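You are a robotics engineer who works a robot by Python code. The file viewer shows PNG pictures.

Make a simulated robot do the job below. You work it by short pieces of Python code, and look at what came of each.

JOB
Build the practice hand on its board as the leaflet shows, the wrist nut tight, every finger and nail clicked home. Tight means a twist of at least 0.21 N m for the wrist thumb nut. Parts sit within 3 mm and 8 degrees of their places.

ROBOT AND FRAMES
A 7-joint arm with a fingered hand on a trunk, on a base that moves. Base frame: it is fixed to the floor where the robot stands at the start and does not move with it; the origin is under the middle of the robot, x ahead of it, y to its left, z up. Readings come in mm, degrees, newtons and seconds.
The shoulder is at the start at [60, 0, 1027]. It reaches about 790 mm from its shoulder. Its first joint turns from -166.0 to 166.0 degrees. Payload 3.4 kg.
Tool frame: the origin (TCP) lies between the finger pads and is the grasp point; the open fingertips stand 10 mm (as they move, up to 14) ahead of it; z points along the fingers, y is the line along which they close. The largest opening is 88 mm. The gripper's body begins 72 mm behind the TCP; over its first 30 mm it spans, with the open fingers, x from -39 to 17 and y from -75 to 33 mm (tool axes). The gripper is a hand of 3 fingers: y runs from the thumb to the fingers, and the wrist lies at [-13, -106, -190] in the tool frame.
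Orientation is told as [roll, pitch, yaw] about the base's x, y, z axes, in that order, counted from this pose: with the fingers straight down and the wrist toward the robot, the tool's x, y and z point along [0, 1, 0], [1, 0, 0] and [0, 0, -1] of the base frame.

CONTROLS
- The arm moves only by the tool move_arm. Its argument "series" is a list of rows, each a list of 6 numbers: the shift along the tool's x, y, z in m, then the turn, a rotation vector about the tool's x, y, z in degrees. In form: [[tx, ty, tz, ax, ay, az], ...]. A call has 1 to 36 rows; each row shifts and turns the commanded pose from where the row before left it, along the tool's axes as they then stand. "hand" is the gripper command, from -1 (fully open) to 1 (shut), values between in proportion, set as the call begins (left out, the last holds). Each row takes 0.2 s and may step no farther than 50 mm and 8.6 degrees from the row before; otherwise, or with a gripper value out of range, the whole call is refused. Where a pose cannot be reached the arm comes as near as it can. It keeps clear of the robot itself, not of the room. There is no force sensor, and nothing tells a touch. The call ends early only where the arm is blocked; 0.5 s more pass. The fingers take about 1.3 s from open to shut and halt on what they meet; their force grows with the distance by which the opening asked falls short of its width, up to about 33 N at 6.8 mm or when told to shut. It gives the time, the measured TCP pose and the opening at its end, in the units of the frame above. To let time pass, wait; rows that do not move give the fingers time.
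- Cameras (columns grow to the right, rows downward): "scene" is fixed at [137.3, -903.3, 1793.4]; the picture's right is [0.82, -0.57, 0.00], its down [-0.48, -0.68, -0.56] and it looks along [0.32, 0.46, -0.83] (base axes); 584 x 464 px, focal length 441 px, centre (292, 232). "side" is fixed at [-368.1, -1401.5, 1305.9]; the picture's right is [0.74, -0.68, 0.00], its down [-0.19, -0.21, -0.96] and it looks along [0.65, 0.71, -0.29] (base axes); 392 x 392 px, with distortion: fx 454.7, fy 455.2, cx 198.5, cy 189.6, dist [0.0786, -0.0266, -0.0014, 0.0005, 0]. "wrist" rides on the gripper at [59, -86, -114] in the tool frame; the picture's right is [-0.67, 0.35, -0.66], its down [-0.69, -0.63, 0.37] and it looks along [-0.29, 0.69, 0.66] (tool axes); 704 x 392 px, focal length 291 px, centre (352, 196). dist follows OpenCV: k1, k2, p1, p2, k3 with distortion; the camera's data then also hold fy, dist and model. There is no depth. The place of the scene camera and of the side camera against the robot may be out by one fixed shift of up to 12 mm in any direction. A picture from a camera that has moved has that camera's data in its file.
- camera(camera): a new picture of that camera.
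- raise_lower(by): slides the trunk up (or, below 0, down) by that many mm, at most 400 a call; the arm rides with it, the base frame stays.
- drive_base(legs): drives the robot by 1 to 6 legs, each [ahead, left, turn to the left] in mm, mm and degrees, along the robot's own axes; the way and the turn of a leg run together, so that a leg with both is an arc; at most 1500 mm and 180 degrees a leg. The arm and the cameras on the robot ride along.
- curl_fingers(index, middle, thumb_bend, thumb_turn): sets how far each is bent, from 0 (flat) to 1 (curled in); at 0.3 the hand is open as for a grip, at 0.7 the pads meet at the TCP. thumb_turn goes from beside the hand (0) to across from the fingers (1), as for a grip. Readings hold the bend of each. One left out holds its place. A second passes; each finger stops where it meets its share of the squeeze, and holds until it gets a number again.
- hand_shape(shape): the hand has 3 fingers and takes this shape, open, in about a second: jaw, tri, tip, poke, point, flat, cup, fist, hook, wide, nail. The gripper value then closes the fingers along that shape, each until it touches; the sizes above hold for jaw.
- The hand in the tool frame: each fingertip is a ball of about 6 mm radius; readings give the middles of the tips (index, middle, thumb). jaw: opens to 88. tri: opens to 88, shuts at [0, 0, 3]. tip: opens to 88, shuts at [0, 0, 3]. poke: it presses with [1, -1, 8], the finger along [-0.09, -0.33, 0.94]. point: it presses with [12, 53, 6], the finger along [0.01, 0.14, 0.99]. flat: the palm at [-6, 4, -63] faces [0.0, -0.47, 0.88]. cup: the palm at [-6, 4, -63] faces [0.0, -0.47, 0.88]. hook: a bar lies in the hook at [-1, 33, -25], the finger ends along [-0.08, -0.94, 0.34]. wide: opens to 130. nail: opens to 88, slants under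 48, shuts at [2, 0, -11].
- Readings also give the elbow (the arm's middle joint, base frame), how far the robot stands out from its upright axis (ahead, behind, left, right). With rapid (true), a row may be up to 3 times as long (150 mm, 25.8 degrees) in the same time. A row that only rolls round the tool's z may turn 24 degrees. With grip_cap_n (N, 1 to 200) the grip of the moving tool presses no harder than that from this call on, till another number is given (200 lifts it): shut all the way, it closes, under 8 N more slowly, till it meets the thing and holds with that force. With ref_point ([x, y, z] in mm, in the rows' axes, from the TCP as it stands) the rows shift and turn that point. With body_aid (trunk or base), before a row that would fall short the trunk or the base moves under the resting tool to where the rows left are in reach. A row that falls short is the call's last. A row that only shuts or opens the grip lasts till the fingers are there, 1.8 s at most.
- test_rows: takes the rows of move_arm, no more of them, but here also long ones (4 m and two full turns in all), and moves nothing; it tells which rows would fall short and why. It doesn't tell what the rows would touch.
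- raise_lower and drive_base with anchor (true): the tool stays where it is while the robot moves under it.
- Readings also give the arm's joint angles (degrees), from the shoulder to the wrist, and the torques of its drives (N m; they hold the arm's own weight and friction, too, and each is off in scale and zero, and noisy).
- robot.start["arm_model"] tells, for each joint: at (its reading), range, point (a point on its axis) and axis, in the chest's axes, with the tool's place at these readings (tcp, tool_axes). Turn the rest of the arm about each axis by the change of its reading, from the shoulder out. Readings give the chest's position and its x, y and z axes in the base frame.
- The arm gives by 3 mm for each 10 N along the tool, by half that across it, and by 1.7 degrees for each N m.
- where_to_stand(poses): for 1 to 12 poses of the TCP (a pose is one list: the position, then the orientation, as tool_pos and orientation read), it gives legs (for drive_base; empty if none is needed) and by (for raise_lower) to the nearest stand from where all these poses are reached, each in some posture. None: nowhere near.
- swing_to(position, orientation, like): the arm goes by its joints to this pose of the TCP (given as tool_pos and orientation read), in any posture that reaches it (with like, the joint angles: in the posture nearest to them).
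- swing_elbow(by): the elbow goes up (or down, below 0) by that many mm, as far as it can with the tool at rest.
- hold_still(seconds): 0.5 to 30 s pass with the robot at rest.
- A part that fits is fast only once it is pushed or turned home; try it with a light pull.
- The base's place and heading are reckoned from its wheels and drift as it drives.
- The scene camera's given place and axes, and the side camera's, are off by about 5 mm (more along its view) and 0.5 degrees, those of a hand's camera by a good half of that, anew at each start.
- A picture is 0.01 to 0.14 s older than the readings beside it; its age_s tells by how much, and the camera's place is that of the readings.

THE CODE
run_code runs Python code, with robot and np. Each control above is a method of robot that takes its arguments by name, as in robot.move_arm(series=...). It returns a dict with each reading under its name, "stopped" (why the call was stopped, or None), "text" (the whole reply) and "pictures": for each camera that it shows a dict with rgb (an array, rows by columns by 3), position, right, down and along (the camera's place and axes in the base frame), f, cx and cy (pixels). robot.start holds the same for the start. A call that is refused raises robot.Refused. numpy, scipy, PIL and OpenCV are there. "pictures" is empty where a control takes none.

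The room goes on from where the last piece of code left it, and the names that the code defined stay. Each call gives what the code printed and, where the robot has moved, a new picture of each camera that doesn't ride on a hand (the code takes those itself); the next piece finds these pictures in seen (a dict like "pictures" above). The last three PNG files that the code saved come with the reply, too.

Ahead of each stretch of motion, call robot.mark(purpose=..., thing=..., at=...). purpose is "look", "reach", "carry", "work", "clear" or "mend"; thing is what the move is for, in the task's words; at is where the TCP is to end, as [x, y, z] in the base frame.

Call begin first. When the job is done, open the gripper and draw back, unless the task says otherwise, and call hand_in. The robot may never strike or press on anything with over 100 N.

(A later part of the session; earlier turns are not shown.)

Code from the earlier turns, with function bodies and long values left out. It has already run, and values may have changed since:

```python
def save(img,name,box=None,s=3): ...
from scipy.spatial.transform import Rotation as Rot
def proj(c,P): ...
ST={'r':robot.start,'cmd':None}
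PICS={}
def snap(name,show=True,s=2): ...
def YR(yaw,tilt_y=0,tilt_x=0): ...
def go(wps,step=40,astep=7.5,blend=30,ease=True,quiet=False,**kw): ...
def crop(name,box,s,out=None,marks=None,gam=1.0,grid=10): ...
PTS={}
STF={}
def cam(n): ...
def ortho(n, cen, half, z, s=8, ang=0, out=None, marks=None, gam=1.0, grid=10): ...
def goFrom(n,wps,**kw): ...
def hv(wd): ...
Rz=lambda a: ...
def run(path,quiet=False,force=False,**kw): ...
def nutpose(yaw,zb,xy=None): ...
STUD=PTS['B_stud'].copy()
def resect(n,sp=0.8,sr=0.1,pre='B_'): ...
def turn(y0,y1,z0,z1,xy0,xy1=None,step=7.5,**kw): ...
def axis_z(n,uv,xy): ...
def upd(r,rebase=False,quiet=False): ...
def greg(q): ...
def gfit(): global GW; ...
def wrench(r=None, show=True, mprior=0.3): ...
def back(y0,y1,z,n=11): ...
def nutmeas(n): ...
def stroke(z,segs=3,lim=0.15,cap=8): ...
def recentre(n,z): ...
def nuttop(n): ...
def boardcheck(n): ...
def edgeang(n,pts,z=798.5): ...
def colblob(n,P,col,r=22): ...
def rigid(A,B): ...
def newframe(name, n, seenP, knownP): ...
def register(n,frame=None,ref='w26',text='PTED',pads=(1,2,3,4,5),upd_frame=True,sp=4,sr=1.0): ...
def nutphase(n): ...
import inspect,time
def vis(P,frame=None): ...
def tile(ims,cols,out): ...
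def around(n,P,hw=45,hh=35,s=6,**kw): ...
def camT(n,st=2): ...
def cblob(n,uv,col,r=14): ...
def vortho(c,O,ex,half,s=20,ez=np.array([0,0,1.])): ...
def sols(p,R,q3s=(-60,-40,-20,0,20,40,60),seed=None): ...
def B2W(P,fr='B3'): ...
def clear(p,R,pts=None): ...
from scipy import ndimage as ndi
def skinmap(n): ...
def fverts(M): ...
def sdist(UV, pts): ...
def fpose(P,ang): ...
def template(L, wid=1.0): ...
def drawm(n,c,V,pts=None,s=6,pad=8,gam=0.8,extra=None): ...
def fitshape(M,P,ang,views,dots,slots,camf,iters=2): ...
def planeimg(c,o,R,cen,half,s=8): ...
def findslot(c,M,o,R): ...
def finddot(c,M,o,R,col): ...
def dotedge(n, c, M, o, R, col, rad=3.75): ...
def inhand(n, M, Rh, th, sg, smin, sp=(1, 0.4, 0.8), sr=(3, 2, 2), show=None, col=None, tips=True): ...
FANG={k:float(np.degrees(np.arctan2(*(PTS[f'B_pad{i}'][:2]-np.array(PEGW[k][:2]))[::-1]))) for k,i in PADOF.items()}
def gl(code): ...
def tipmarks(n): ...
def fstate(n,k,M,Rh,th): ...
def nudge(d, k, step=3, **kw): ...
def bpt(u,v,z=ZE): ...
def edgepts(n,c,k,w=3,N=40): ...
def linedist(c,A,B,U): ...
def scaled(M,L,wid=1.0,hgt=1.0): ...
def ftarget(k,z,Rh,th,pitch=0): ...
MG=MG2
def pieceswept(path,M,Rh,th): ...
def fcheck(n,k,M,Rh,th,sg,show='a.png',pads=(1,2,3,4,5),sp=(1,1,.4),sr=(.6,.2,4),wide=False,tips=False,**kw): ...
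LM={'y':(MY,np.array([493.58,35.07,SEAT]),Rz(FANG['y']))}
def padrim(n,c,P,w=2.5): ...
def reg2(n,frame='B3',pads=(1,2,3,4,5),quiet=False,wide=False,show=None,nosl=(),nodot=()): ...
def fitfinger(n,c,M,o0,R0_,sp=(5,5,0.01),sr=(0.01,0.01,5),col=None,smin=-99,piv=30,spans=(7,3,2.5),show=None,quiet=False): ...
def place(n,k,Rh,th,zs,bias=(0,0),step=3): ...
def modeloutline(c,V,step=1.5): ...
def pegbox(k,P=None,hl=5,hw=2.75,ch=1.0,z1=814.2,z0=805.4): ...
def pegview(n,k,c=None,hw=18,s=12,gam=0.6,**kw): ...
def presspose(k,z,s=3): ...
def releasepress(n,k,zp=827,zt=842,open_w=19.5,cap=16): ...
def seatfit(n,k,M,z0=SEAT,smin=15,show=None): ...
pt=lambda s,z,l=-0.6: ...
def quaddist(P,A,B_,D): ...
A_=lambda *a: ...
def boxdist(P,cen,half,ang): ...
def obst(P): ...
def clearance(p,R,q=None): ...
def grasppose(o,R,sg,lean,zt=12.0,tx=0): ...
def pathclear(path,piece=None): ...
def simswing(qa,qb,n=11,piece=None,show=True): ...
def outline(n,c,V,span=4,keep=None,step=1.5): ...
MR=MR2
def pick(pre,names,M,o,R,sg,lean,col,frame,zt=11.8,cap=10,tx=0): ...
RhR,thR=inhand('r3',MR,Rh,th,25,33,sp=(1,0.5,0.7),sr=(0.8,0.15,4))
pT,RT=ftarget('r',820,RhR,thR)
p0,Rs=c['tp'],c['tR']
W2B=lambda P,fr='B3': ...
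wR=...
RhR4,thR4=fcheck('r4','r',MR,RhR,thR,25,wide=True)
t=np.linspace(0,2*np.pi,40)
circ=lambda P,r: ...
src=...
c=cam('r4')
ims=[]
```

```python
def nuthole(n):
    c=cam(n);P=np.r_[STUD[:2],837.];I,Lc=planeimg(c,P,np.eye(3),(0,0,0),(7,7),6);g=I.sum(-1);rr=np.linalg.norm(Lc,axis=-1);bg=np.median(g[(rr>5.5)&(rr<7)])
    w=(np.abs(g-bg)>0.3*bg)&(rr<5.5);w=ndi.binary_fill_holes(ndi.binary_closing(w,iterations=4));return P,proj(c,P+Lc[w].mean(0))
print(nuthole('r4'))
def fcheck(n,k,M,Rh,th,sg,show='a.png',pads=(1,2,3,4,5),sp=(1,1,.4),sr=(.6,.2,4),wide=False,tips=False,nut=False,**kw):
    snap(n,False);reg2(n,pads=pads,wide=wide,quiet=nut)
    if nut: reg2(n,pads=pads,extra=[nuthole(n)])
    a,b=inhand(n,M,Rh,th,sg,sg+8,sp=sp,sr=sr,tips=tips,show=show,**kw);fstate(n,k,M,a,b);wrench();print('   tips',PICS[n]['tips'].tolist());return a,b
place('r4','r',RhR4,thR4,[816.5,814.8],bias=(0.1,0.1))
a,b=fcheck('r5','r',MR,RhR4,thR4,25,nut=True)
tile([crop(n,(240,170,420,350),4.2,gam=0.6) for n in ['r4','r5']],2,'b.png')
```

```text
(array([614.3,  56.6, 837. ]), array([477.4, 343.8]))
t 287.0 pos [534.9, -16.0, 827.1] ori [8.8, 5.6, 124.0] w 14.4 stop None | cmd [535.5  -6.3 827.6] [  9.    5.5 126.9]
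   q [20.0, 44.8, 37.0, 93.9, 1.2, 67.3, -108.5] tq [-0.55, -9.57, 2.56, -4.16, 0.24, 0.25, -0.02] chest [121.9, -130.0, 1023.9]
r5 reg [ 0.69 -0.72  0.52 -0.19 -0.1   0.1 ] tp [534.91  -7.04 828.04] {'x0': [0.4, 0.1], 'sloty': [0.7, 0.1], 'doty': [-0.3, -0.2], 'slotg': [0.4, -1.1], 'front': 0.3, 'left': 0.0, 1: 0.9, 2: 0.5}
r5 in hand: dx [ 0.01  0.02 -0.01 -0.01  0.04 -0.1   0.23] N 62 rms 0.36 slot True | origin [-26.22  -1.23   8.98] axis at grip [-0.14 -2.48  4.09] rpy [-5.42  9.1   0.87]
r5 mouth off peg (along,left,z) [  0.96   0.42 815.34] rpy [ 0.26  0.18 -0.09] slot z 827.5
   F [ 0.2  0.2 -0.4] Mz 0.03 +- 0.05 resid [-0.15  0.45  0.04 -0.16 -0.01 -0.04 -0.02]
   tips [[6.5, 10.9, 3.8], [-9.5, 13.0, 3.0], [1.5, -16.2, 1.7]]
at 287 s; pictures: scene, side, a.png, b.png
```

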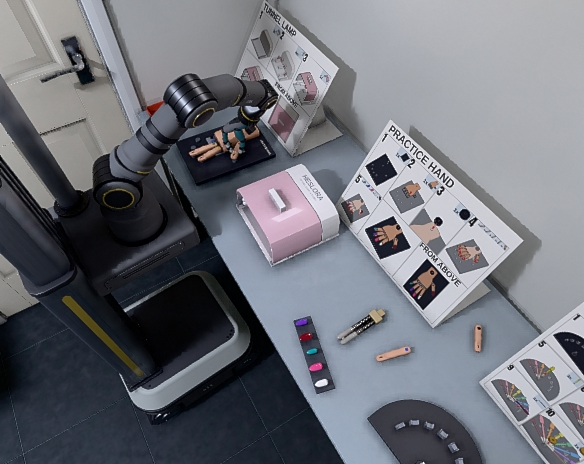

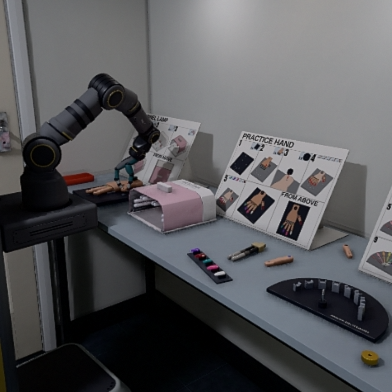

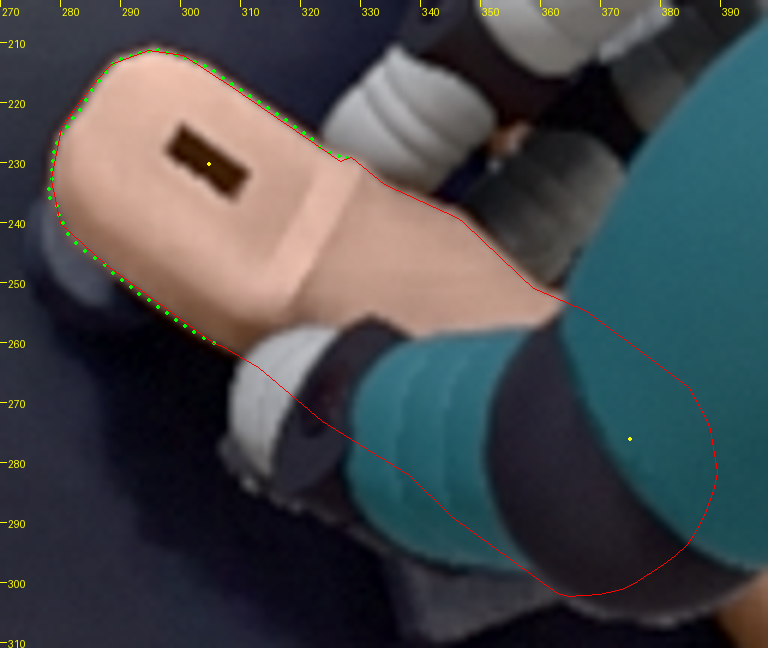

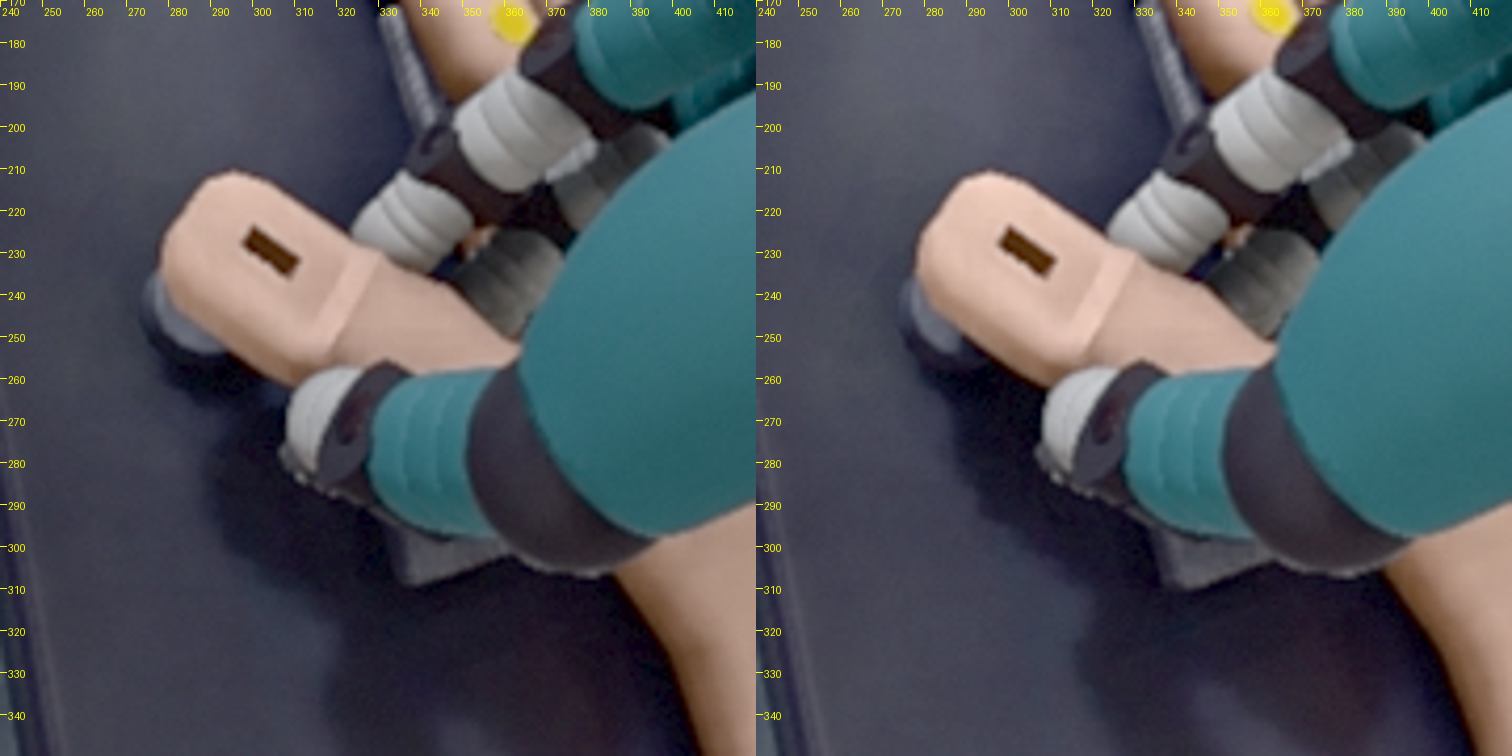

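```python
p,R=ST['cmd'];Rk=Rz(FANG['r']);d=Rk@[-0.8,-0.4,0]
run([(p+d+[0,0,-0.5],R),(p+d+[0,0,-2],R),(p+d+[0,0,-3.6],R),(p+d+[0,0,-5.2],R)])
a,b=fcheck('r6','r',MR,a,b,25,nut=True,sp=(.7,.7,.3),sr=(.6,2,1))
tile([crop(n,(240,170,420,350),4.2,gam=0.6) for n in ['r5','r6']],2,'b.png')
```

```text
t 287.9 pos [535.3, -13.8, 823.6] ori [8.8, 5.6, 124.1] w 15.1 stop None | cmd [535.9  -5.5 822.4] [  9.    5.5 126.9]
   q [19.7, 45.4, 36.9, 93.6, 1.1, 66.9, -108.5] tq [-0.06, -8.82, 2.12, -4.0, 0.05, -0.4, -0.1] chest [121.5, -130.2, 1024.0]
r6 reg [ 0.69 -0.74  0.55 -0.2  -0.1   0.1 ] tp [535.26  -5.13 824.61] {'x0': [0.3, 0.1], 'sloty': [0.7, 0.1], 'doty': [-0.3, -0.2], 'slotg': [0.4, -1.2], 'front': 0.2, 'left': 0.1, 1: 1.3, 2: 0.6}
r6 in hand: dx [-0.6  -0.38  0.05  0.04  4.16  0.07  0.12] N 63 rms 0.36 slot True | origin [-27.09  -1.     6.9 ] axis at grip [-0.71 -2.1   3.91] rpy [-5.44 13.25  0.54]
r6 mouth off peg (along,left,z) [ -1.67  -1.31 813.89] rpy [0.29 4.37 0.06] slot z 822.8
   F [ 1.8  0.5 -4.4] Mz -0.03 +- 0.05 resid [ 0.34  1.28 -0.41 -0.02 -0.2  -0.7  -0.1 ]
   tips [[4.2, 11.2, 4.6], [-9.5, 13.0, 3.0], [-0.1, -16.1, 1.8]]
at 288 s; pictures: scene, side, a.png, b.png
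```

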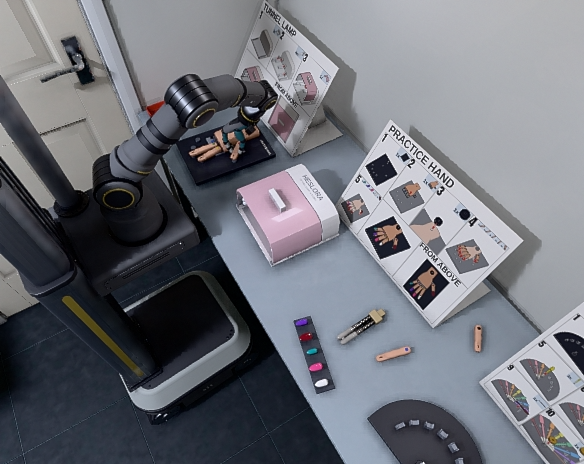

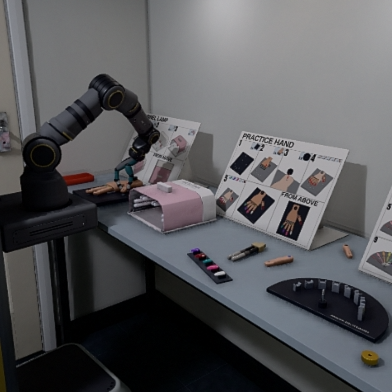

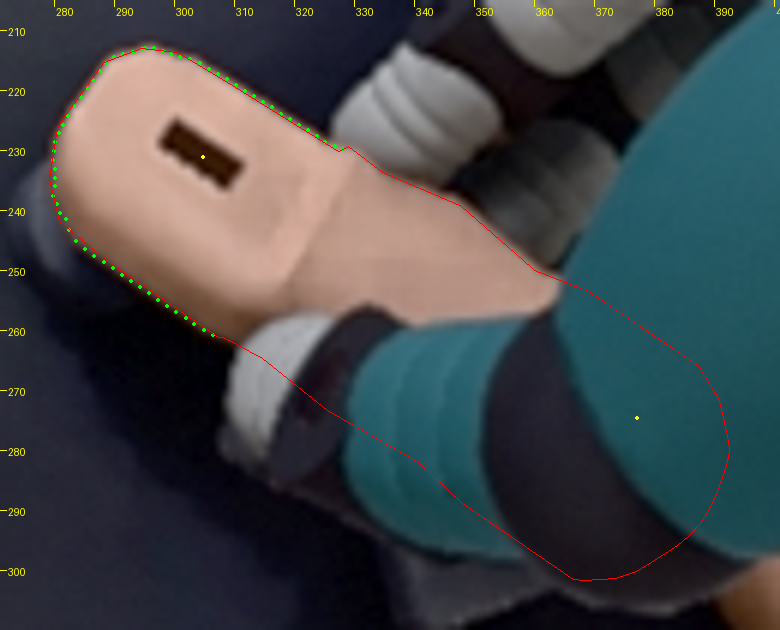

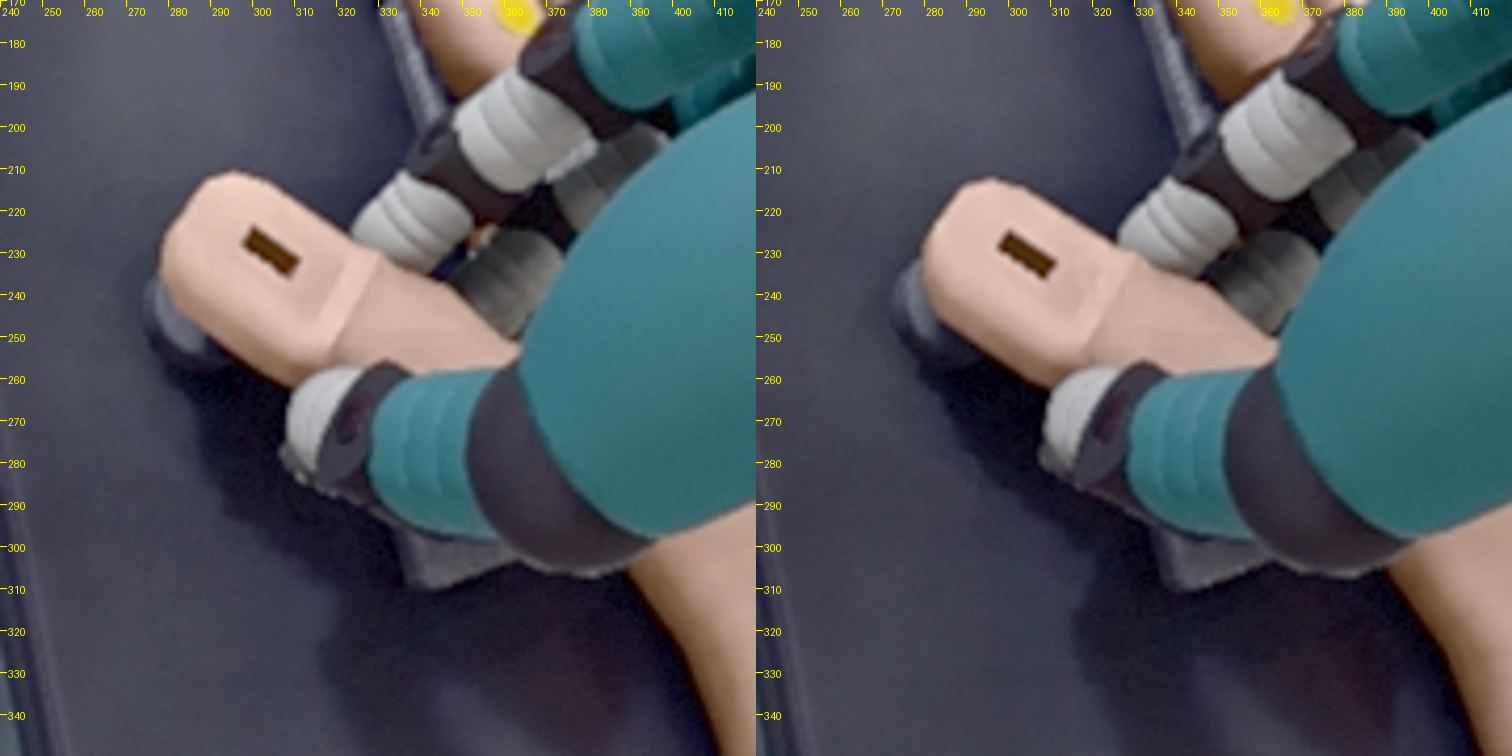

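```python
robot.mark(purpose='mend',thing='thumb (red dot)',at=[535,-15,826])
p,R=ST['cmd'];d=Rk@[0.8,0.9,0]
run([(p+[0,0,2],R),(p+d*0.6+[0,0,3.6],R),(p+d+[0,0,3.6],R)])
a,b=fcheck('r7','r',MR,a,b,25,nut=True,sp=(.7,.7,.3),sr=(.6,3,1))
tile([crop(n,(240,170,420,350),4.2,gam=0.6) for n in ['r6','r7']],2,'b.png')
```

```text
t 288.7 pos [535.0, -14.2, 825.2] ori [8.8, 5.6, 124.1] w 14.8 stop None | cmd [535.8  -6.7 826. ] [  9.    5.5 126.9]
   q [19.8, 45.2, 36.9, 93.6, 1.1, 67.2, -108.5] tq [0.28, -10.37, 2.55, -3.71, 0.23, 0.35, -0.06] chest [121.8, -130.0, 1023.9]
r7 reg [ 0.69 -0.75  0.65 -0.18 -0.08  0.11] tp [535.85  -5.33 825.93] {'x0': [0.3, 0.1], 'sloty': [0.7, 0.0], 'doty': [-0.3, -0.1], 'slotg': [0.5, -1.1], 'front': 0.3, 'left': 0.3, 1: 1.0, 2: 0.5}
r7 in hand: dx [-0.41  0.05  0.    0.08 -0.54 -0.4   0.29] N 63 rms 0.31 slot True | origin [-27.46  -1.2    7.07] axis at grip [-1.11 -2.14  3.82] rpy [-5.44 12.68  0.18]
r7 mouth off peg (along,left,z) [ -2.36  -0.56 814.98] rpy [ 0.35  3.82 -0.34] slot z 824.3
   F [-0.2 -0.7  0.4] Mz 0.03 +- 0.05 resid [ 0.68 -0.32  0.02  0.28 -0.02  0.07 -0.06]
   tips [[4.2, 11.2, 4.6], [-9.5, 13.0, 3.0], [-0.1, -16.1, 1.8]]
at 289 s; pictures: scene, side, a.png, b.png
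```

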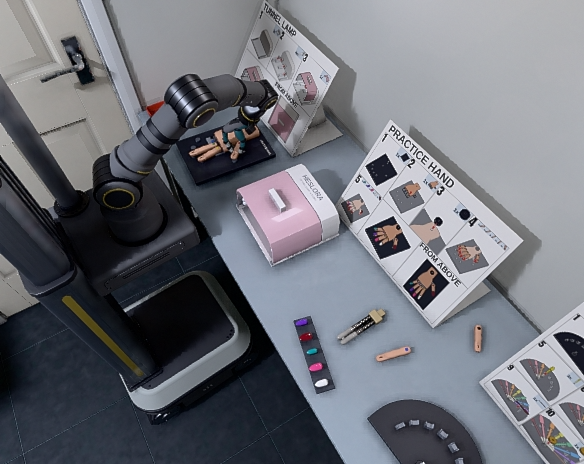

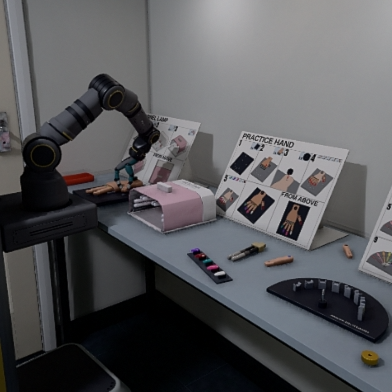

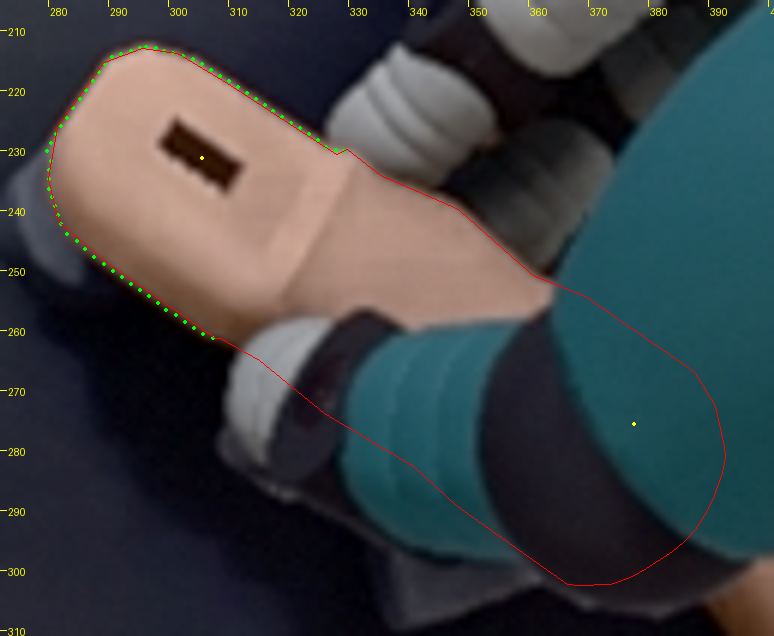

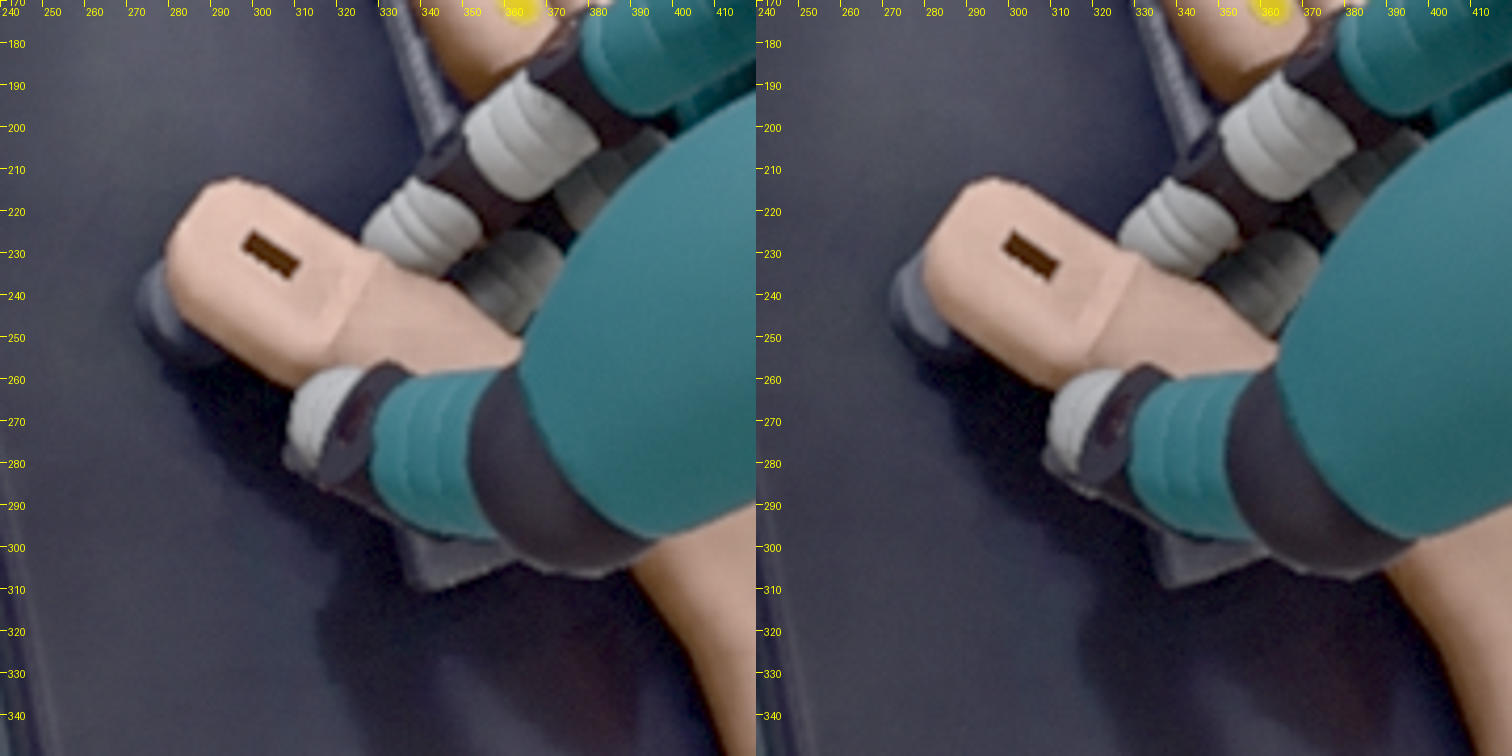

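```python
pT,RT=ftarget('r',815.2,a,b,pitch=0.3);pT=pT+Rk@[0.2,0,0]
goFrom('r7',[(cam('r7')['tp']+[0,0,0.8],cam('r7')['tR']),(pT,RT)],step=2,astep=1.8,blend=1)
a,b=fcheck('r8','r',MR,a,b,25,nut=True,sp=(.7,.7,.3),sr=(.6,1.5,1))
tile([crop(n,(240,170,420,350),4.2,gam=0.6) for n in ['r7','r8']],2,'b.png')
```

```text
t 289.9 pos [536.6, -17.4, 825.9] ori [12.4, 5.3, 124.4] w 14.8 stop None | cmd [534.9  -7.1 827.8] [ 12.4   5.5 127.7]
   q [17.9, 47.1, 35.8, 90.3, 0.3, 71.3, -106.3] tq [-0.65, -9.89, 2.44, -4.23, 0.28, 0.42, 0.02] chest [121.9, -130.0, 1023.9]
r8 reg [ 0.8  -0.68  1.44 -0.04 -0.12  0.14] tp [535.47  -7.53 827.33] {'x0': [0.3, 0.1], 'sloty': [0.5, -0.0], 'doty': [-0.4, -0.2], 'slotg': [0.2, -1.2], 'front': 0.3, 'left': 0.1, 1: 1.0, 2: 0.5}
r8 in hand: dx [-0.13 -0.02  0.02  0.19 -0.2  -0.48  0.4 ] N 61 rms 0.31 slot True | origin [-27.58  -1.41   7.13] axis at grip [-1.23 -2.12  3.77] rpy [-5.35 12.44 -0.29]
r8 mouth off peg (along,left,z) [ -0.11   0.93 814.69] rpy [ 0.07  0.18 -0.53] slot z 826.9
   F [-0.2  0.1  0.1] Mz 0.02 +- 0.05 resid [-0.25  0.48 -0.07 -0.24  0.02  0.1   0.01]
   tips [[4.2, 11.2, 4.6], [-9.5, 13.0, 3.0], [-0.1, -16.1, 1.8]]
at 290 s; pictures: scene, side, a.png, b.png
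```

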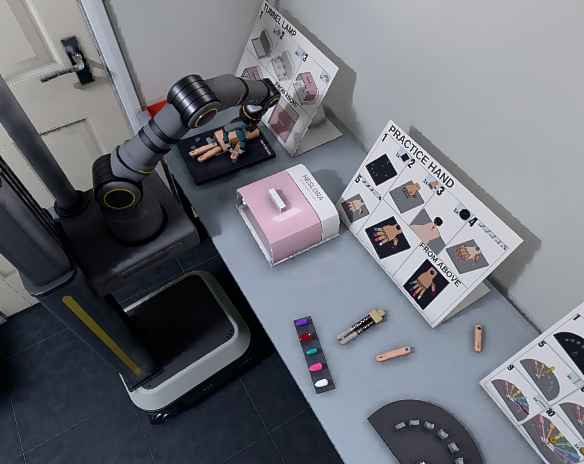

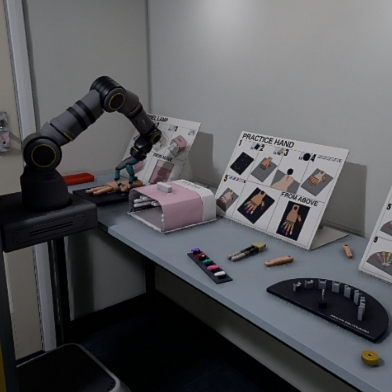

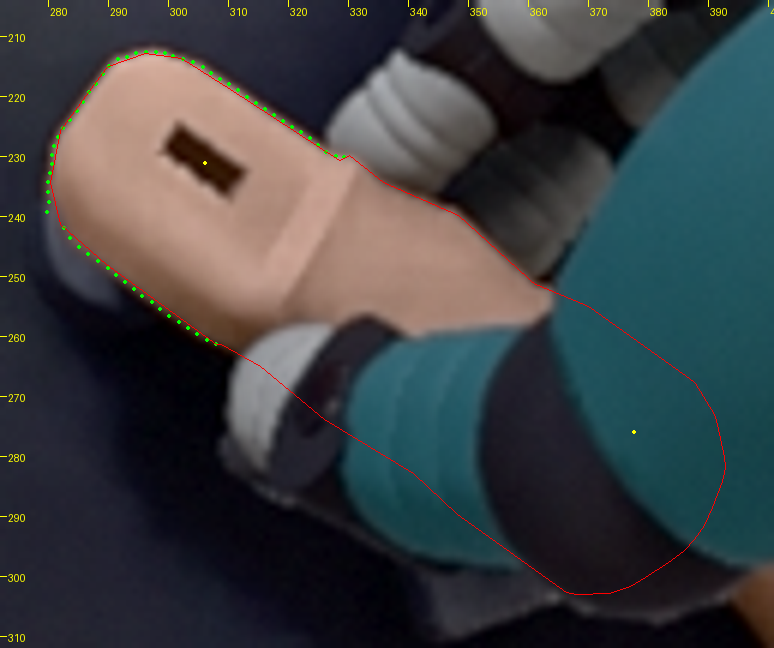

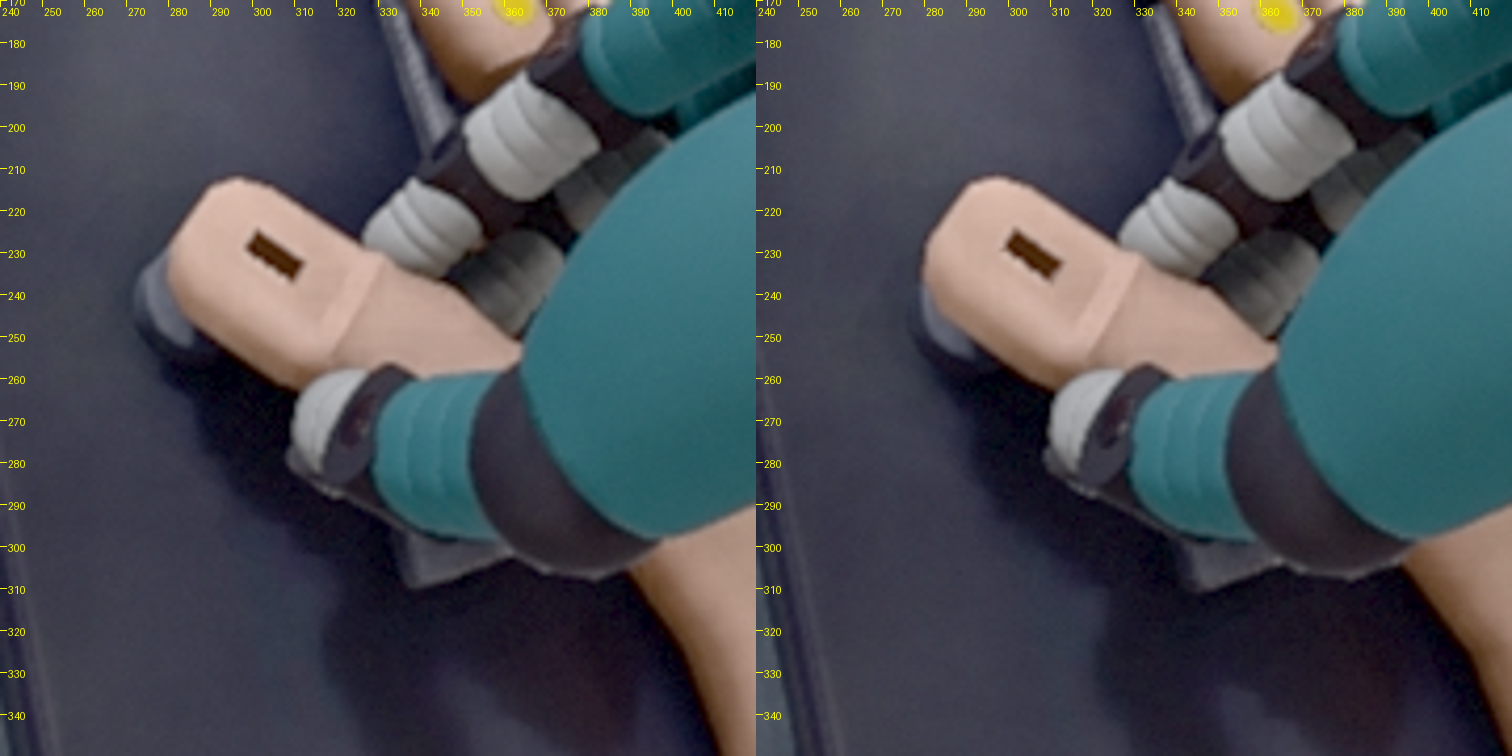

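```python
nudge([0.1,-0.1,-3.6],'r',step=1.5)
a,b=fcheck('r9','r',MR,a,b,25,nut=True,sp=(.7,.7,.3),sr=(.6,2,1))
tile([crop(n,(240,170,420,350),4.2,gam=0.6) for n in ['r8','r9']],2,'b.png')
```

```text
t 291.2 pos [535.9, -16.4, 823.0] ori [12.4, 5.4, 124.4] w 14.9 stop None | cmd [534.7  -7.1 824.2] [ 12.4   5.5 127.7]
   q [17.8, 47.4, 35.7, 90.4, 0.2, 70.8, -106.4] tq [-0.78, -9.82, 2.83, -3.97, 0.36, 0.31, 0.0] chest [121.9, -130.1, 1024.0]
r9 reg [ 0.78 -0.81  1.2  -0.12 -0.09  0.1 ] tp [534.56  -7.88 824.2 ] {'x0': [0.2, 0.1], 'sloty': [0.6, -0.0], 'doty': [-0.2, -0.2], 'slotg': [0.2, -1.4], 'front': 0.3, 'left': 0.3, 1: 0.9, 2: 0.4}
r9 in hand: dx [-0.14  0.16 -0.01  0.07  0.33  0.06  0.34] N 62 rms 0.30 slot True | origin [-27.74  -1.57   6.98] axis at grip [-1.37 -2.27  3.76] rpy [-5.28 12.77 -0.26]
r9 mouth off peg (along,left,z) [  0.68   0.93 811.64] rpy [ 0.2   0.38 -0.73] slot z 823.6
   F [-0.2  0.8 -0.5] Mz 0.02 +- 0.05 resid [-0.38  0.57  0.3   0.    0.1  -0.01 -0.01]
   tips [[4.2, 11.2, 4.6], [-8.7, 12.8, 2.9], [-1.4, -16.2, 1.9]]
at 291 s; pictures: scene, side, a.png, b.png
```

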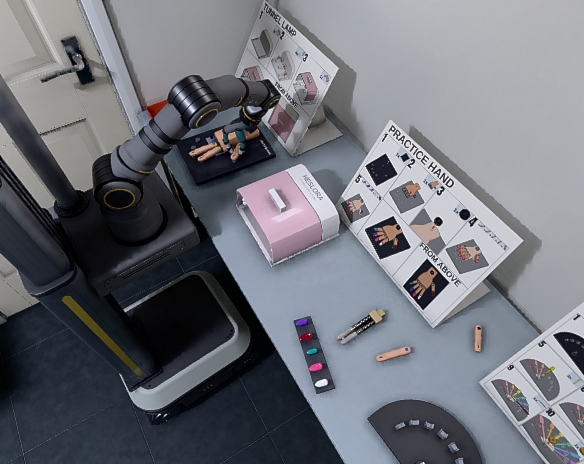

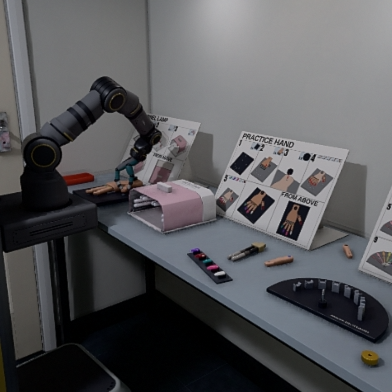

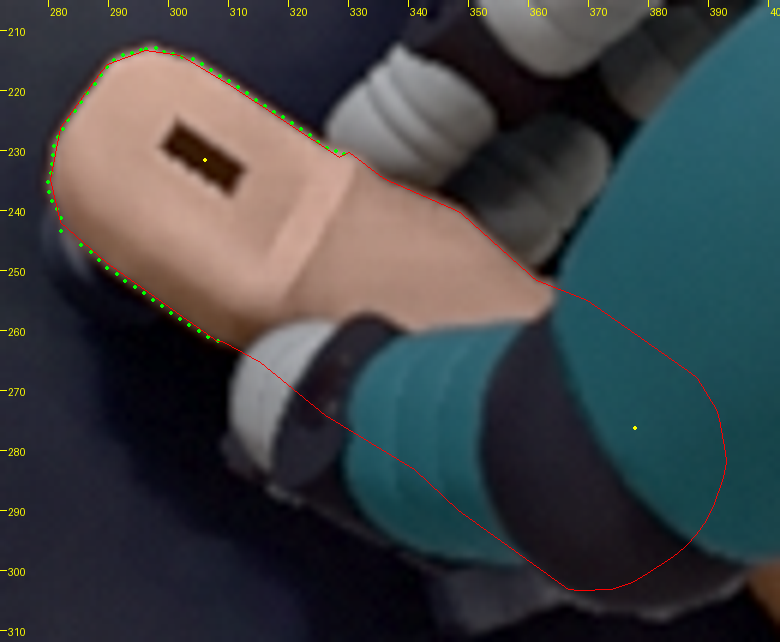

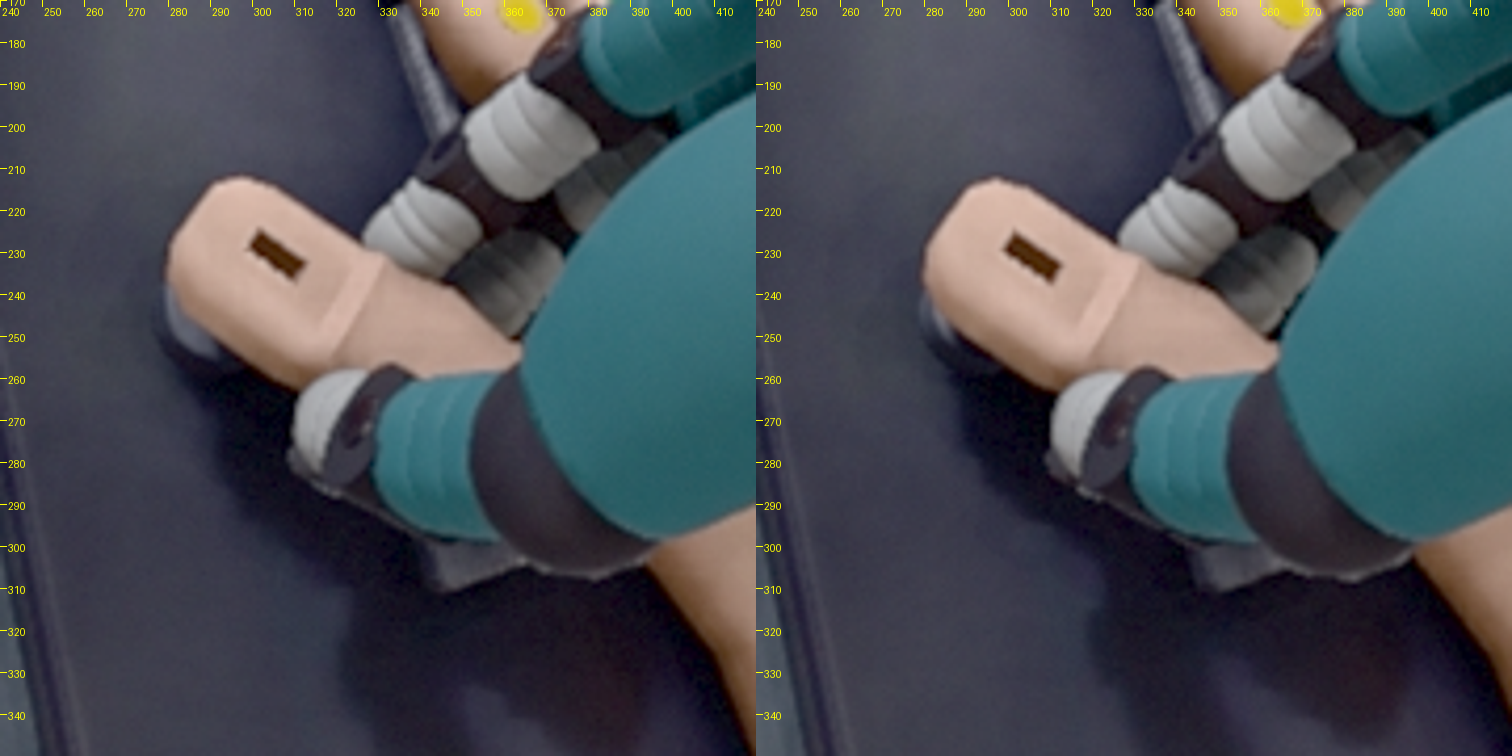

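```python
nudge([0,0,-2.8],'r',step=1.5)
a,b=fcheck('r10','r',MR,a,b,25,nut=True,sp=(.7,.7,.3),sr=(.6,2,1))
tile([crop(n,(240,170,420,350),4.2,gam=0.6) for n in ['r9','r10']],2,'b.png')
```

```text
t 291.9 pos [534.3, -18.1, 823.0] ori [12.4, 5.4, 124.4] w 15.0 stop None | cmd [534.7  -7.1 821.4] [ 12.4   5.5 127.7]
   q [17.7, 47.6, 35.6, 90.4, 0.2, 70.6, -106.4] tq [-0.77, -9.47, 2.88, -3.82, 0.4, 0.07, -0.09] chest [121.8, -130.2, 1024.0]
r10 reg [ 0.69 -0.73  0.85 -0.13 -0.08  0.09] tp [534.58  -7.5  822.89] {'x0': [0.2, 0.1], 'sloty': [0.7, -0.0], 'doty': [-0.3, -0.1], 'slotg': [0.4, -1.2], 'front': 0.3, 'left': 0.0, 1: 0.9, 2: 0.6}
r10 in hand: dx [ 0.01 -0.01  0.01  0.06  0.3  -0.1   0.33] N 62 rms 0.37 slot True | origin [-27.74  -1.62   6.83] axis at grip [-1.36 -2.26  3.75] rpy [-5.25 13.06 -0.39]
r10 mouth off peg (along,left,z) [  0.39   0.71 810.5 ] rpy [ 0.3   0.73 -0.86] slot z 822.2
   F [ 0.3  1.4 -1.9] Mz 0.05 +- 0.05 resid [-0.37  0.94  0.35  0.14  0.14 -0.25 -0.1 ]
   tips [[4.2, 11.2, 4.6], [-8.9, 11.8, 1.7], [-0.4, -15.1, 1.6]]
at 292 s; pictures: scene, side, a.png, b.png
```

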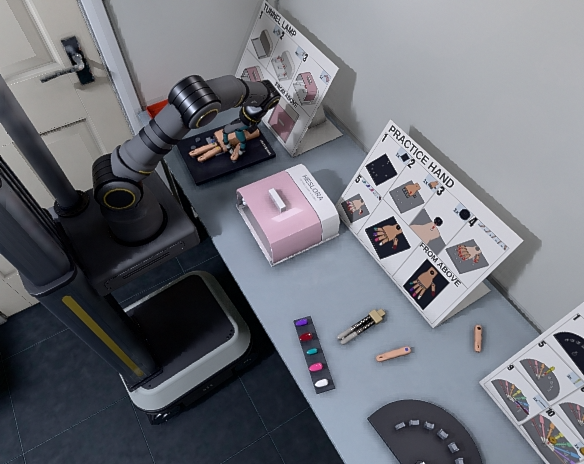

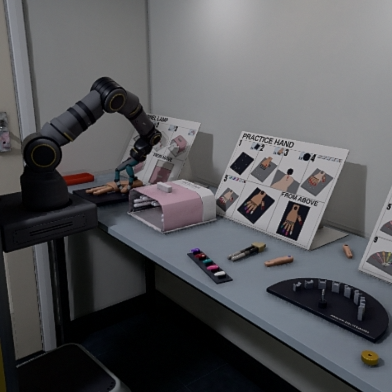

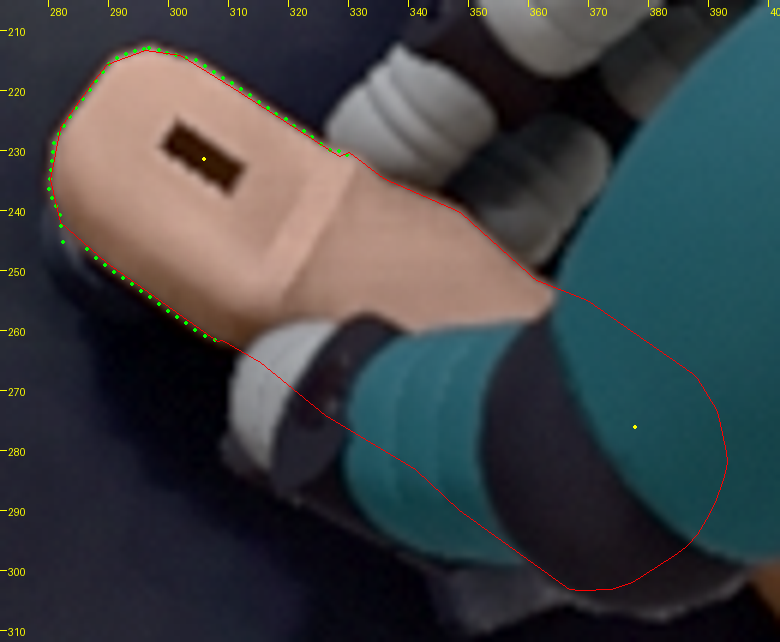

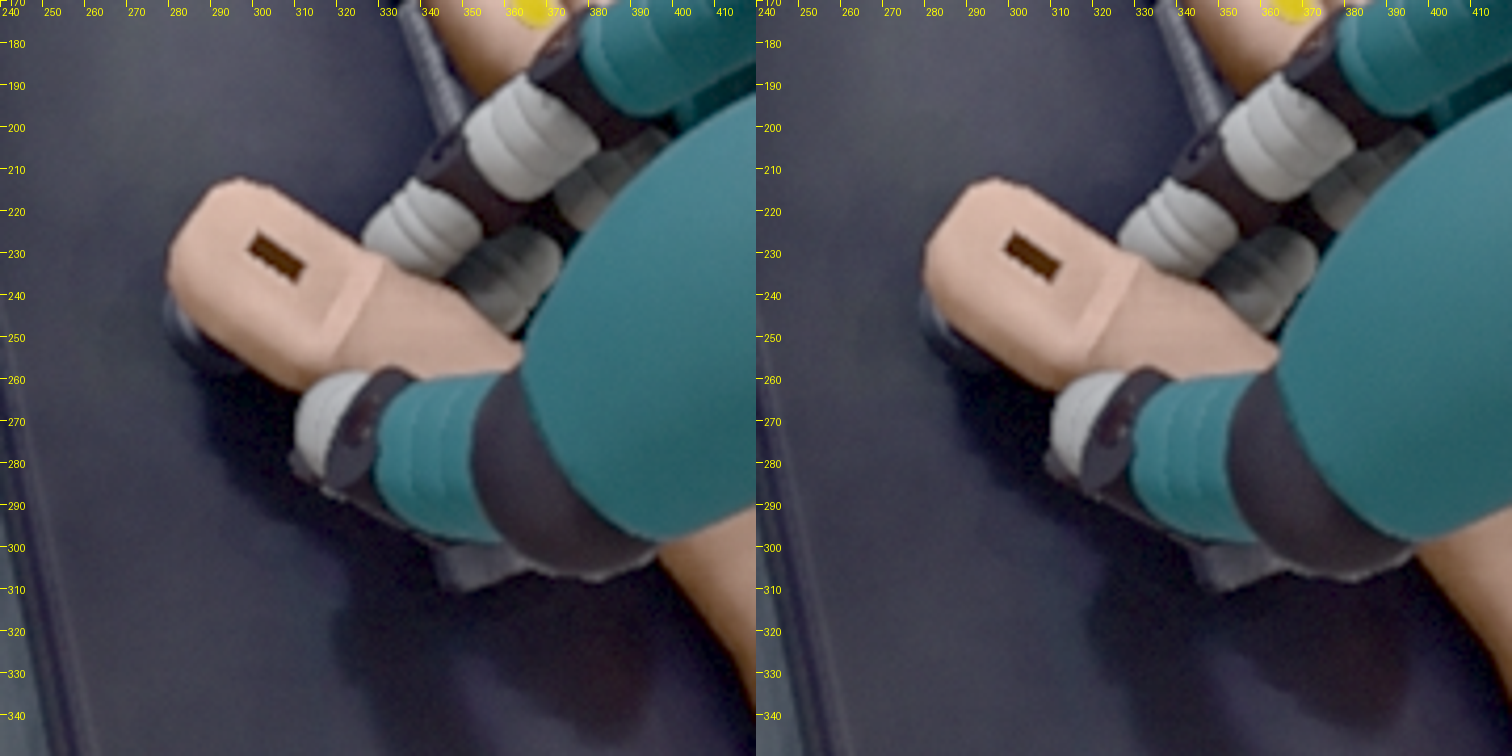

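```python
def releasepress(n,k,zp=824.3,zt=842,open_w=19.5,cap=16,nut=False):
    robot.mark(purpose='work',thing={'g':'middle finger','b':'ring finger','k':'little finger','r':'thumb'}[k],at=[float(x) for x in B2W(presspose(k,830)[0])])
    c=cam(n);p,R=c['tp'].copy(),c['tR'].copy();ST['cmd']=(p,R);pp,Rp=presspose(k,zt)
    p1=np.r_[p[:2],zt-3]+Rz(FANG[k])@[-2,0,0]
    run([(p+[0,0,0.5],R),(p+[0,0,4],R),(p+[0,0,11],R),(p1,R)],hand=hv(open_w))
    go([(p1+Rz(FANG[k])@[-6,0,3],R),(pp,Rp),(pp+[0,0,-5],Rp)],step=16,blend=6,hand=1,grip_cap_n=cap)
    snap(n+'p',False);reg2(n+'p')
    if nut: reg2(n+'p',extra=[nuthole(n+'p')])
    goFrom(n+'p',[presspose(k,zp)],step=3.5,blend=1.5)
releasepress('r10','r',open_w=23,nut=True)
snap('r11',False);reg2('r11',quiet=True);reg2('r11',extra=[nuthole('r11')]);wrench();print(ST['r']['fingertips'])
seatfit('r10p','r',MR,806);oS,RS=seatfit('r11','r',MR,show='a.png')
tile([crop(n,(200,140,440,350),3.4,gam=0.7) for n in ['r10p','r11']],2,'b.png')
```

```text
t 293.9 pos [537.4, -15.4, 836.0] ori [12.4, 5.3, 124.4] w 22.3 stop None | cmd [536.2  -6.3 839. ] [ 12.4   5.5 127.3]
   q [17.9, 46.1, 36.2, 89.8, 0.8, 72.5, -105.9] tq [-0.41, -9.77, 2.56, -4.16, 0.24, 0.34, -0.03] chest [121.9, -130.0, 1023.9]
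t 295.3 pos [555.8, -5.3, 833.1] ori [-0.2, -0.1, 125.0] w 0.3 stop None | cmd [554.1   4.9 837. ] [  0.    0.  127.9]
   q [25.1, 47.3, 40.9, 92.2, 5.0, 65.8, -117.7] tq [-0.15, -10.27, 3.0, -3.61, 0.32, 0.23, -0.01] chest [121.8, -130.1, 1024.0]
r10p reg [-1.47  0.01 -0.03 -0.09  0.05  0.07] tp [553.98   5.69 833.14] {'sloty': [0.3, 0.1], 'doty': [-0.2, 0.2], 'slotg': [0.4, -1.1], 'dotg': [0.0, 0.1], 'front': 0.3, 'left': 0.0, 1: 0.8, 2: 1.1}
r10p reg [ 0.54 -0.53  0.71 -0.16 -0.01  0.1 ] tp [554.52   5.16 833.88] {'x0': [0.4, 0.1], 'sloty': [0.5, 0.2], 'doty': [-0.3, -0.0], 'slotg': [0.6, -1.0], 'dotg': [-0.1, -0.1], 'front': 0.3, 'left': 0.3, 1: 0.8, 2: 1.0}
t 296.4 pos [555.1, -4.8, 831.0] ori [-0.3, 0.0, 124.9] w 0.3 stop None | cmd [554.1   4.9 824.3] [  0.    0.  127.9]
   q [25.0, 47.6, 40.8, 92.4, 4.9, 65.2, -117.8] tq [-0.65, -6.24, 0.46, -0.51, -0.74, -0.21, -0.07] chest [121.1, -130.4, 1024.2]
r11 reg [ 0.69 -0.84  0.82 -0.16  0.01  0.09] tp [553.34   4.85 831.43] {'x0': [0.3, 0.2], 'sloty': [0.6, 0.2], 'doty': [-0.3, -0.1], 'slotg': [0.6, -1.1], 'dotg': [-0.0, -0.0], 'front': 0.0, 'left': 0.3, 1: 0.9, 2: 0.8}
   F [ -2.    0.4 -13.8] Mz -0.01 +- 0.06 resid [-0.25  3.93 -2.44  3.4  -1.04 -0.47 -0.06]
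[[6.6, 2.2, 3.1], [-9.1, 3.9, 3.0], [-2.2, -0.6, 2.2]]
r10p fit dx [ 0.62  0.1  -0.42 -0.01 -0.78 -0.75  0.45] N 120 rms 0.48 slot [0.2 0.4] dot [] | o [556.02   6.05 805.58] rpy [  -0.01   -0.78 -142.89]
r11 fit dx [ 0.83  0.02  0.23 -0.04 -1.32 -0.55  0.31] N 123 rms 0.48 slot [0.19 0.31] dot [] | o [555.74   5.93 805.63] rpy [  -0.03   -1.32 -142.68]
at 296 s; pictures: scene, side, a.png, b.png
```

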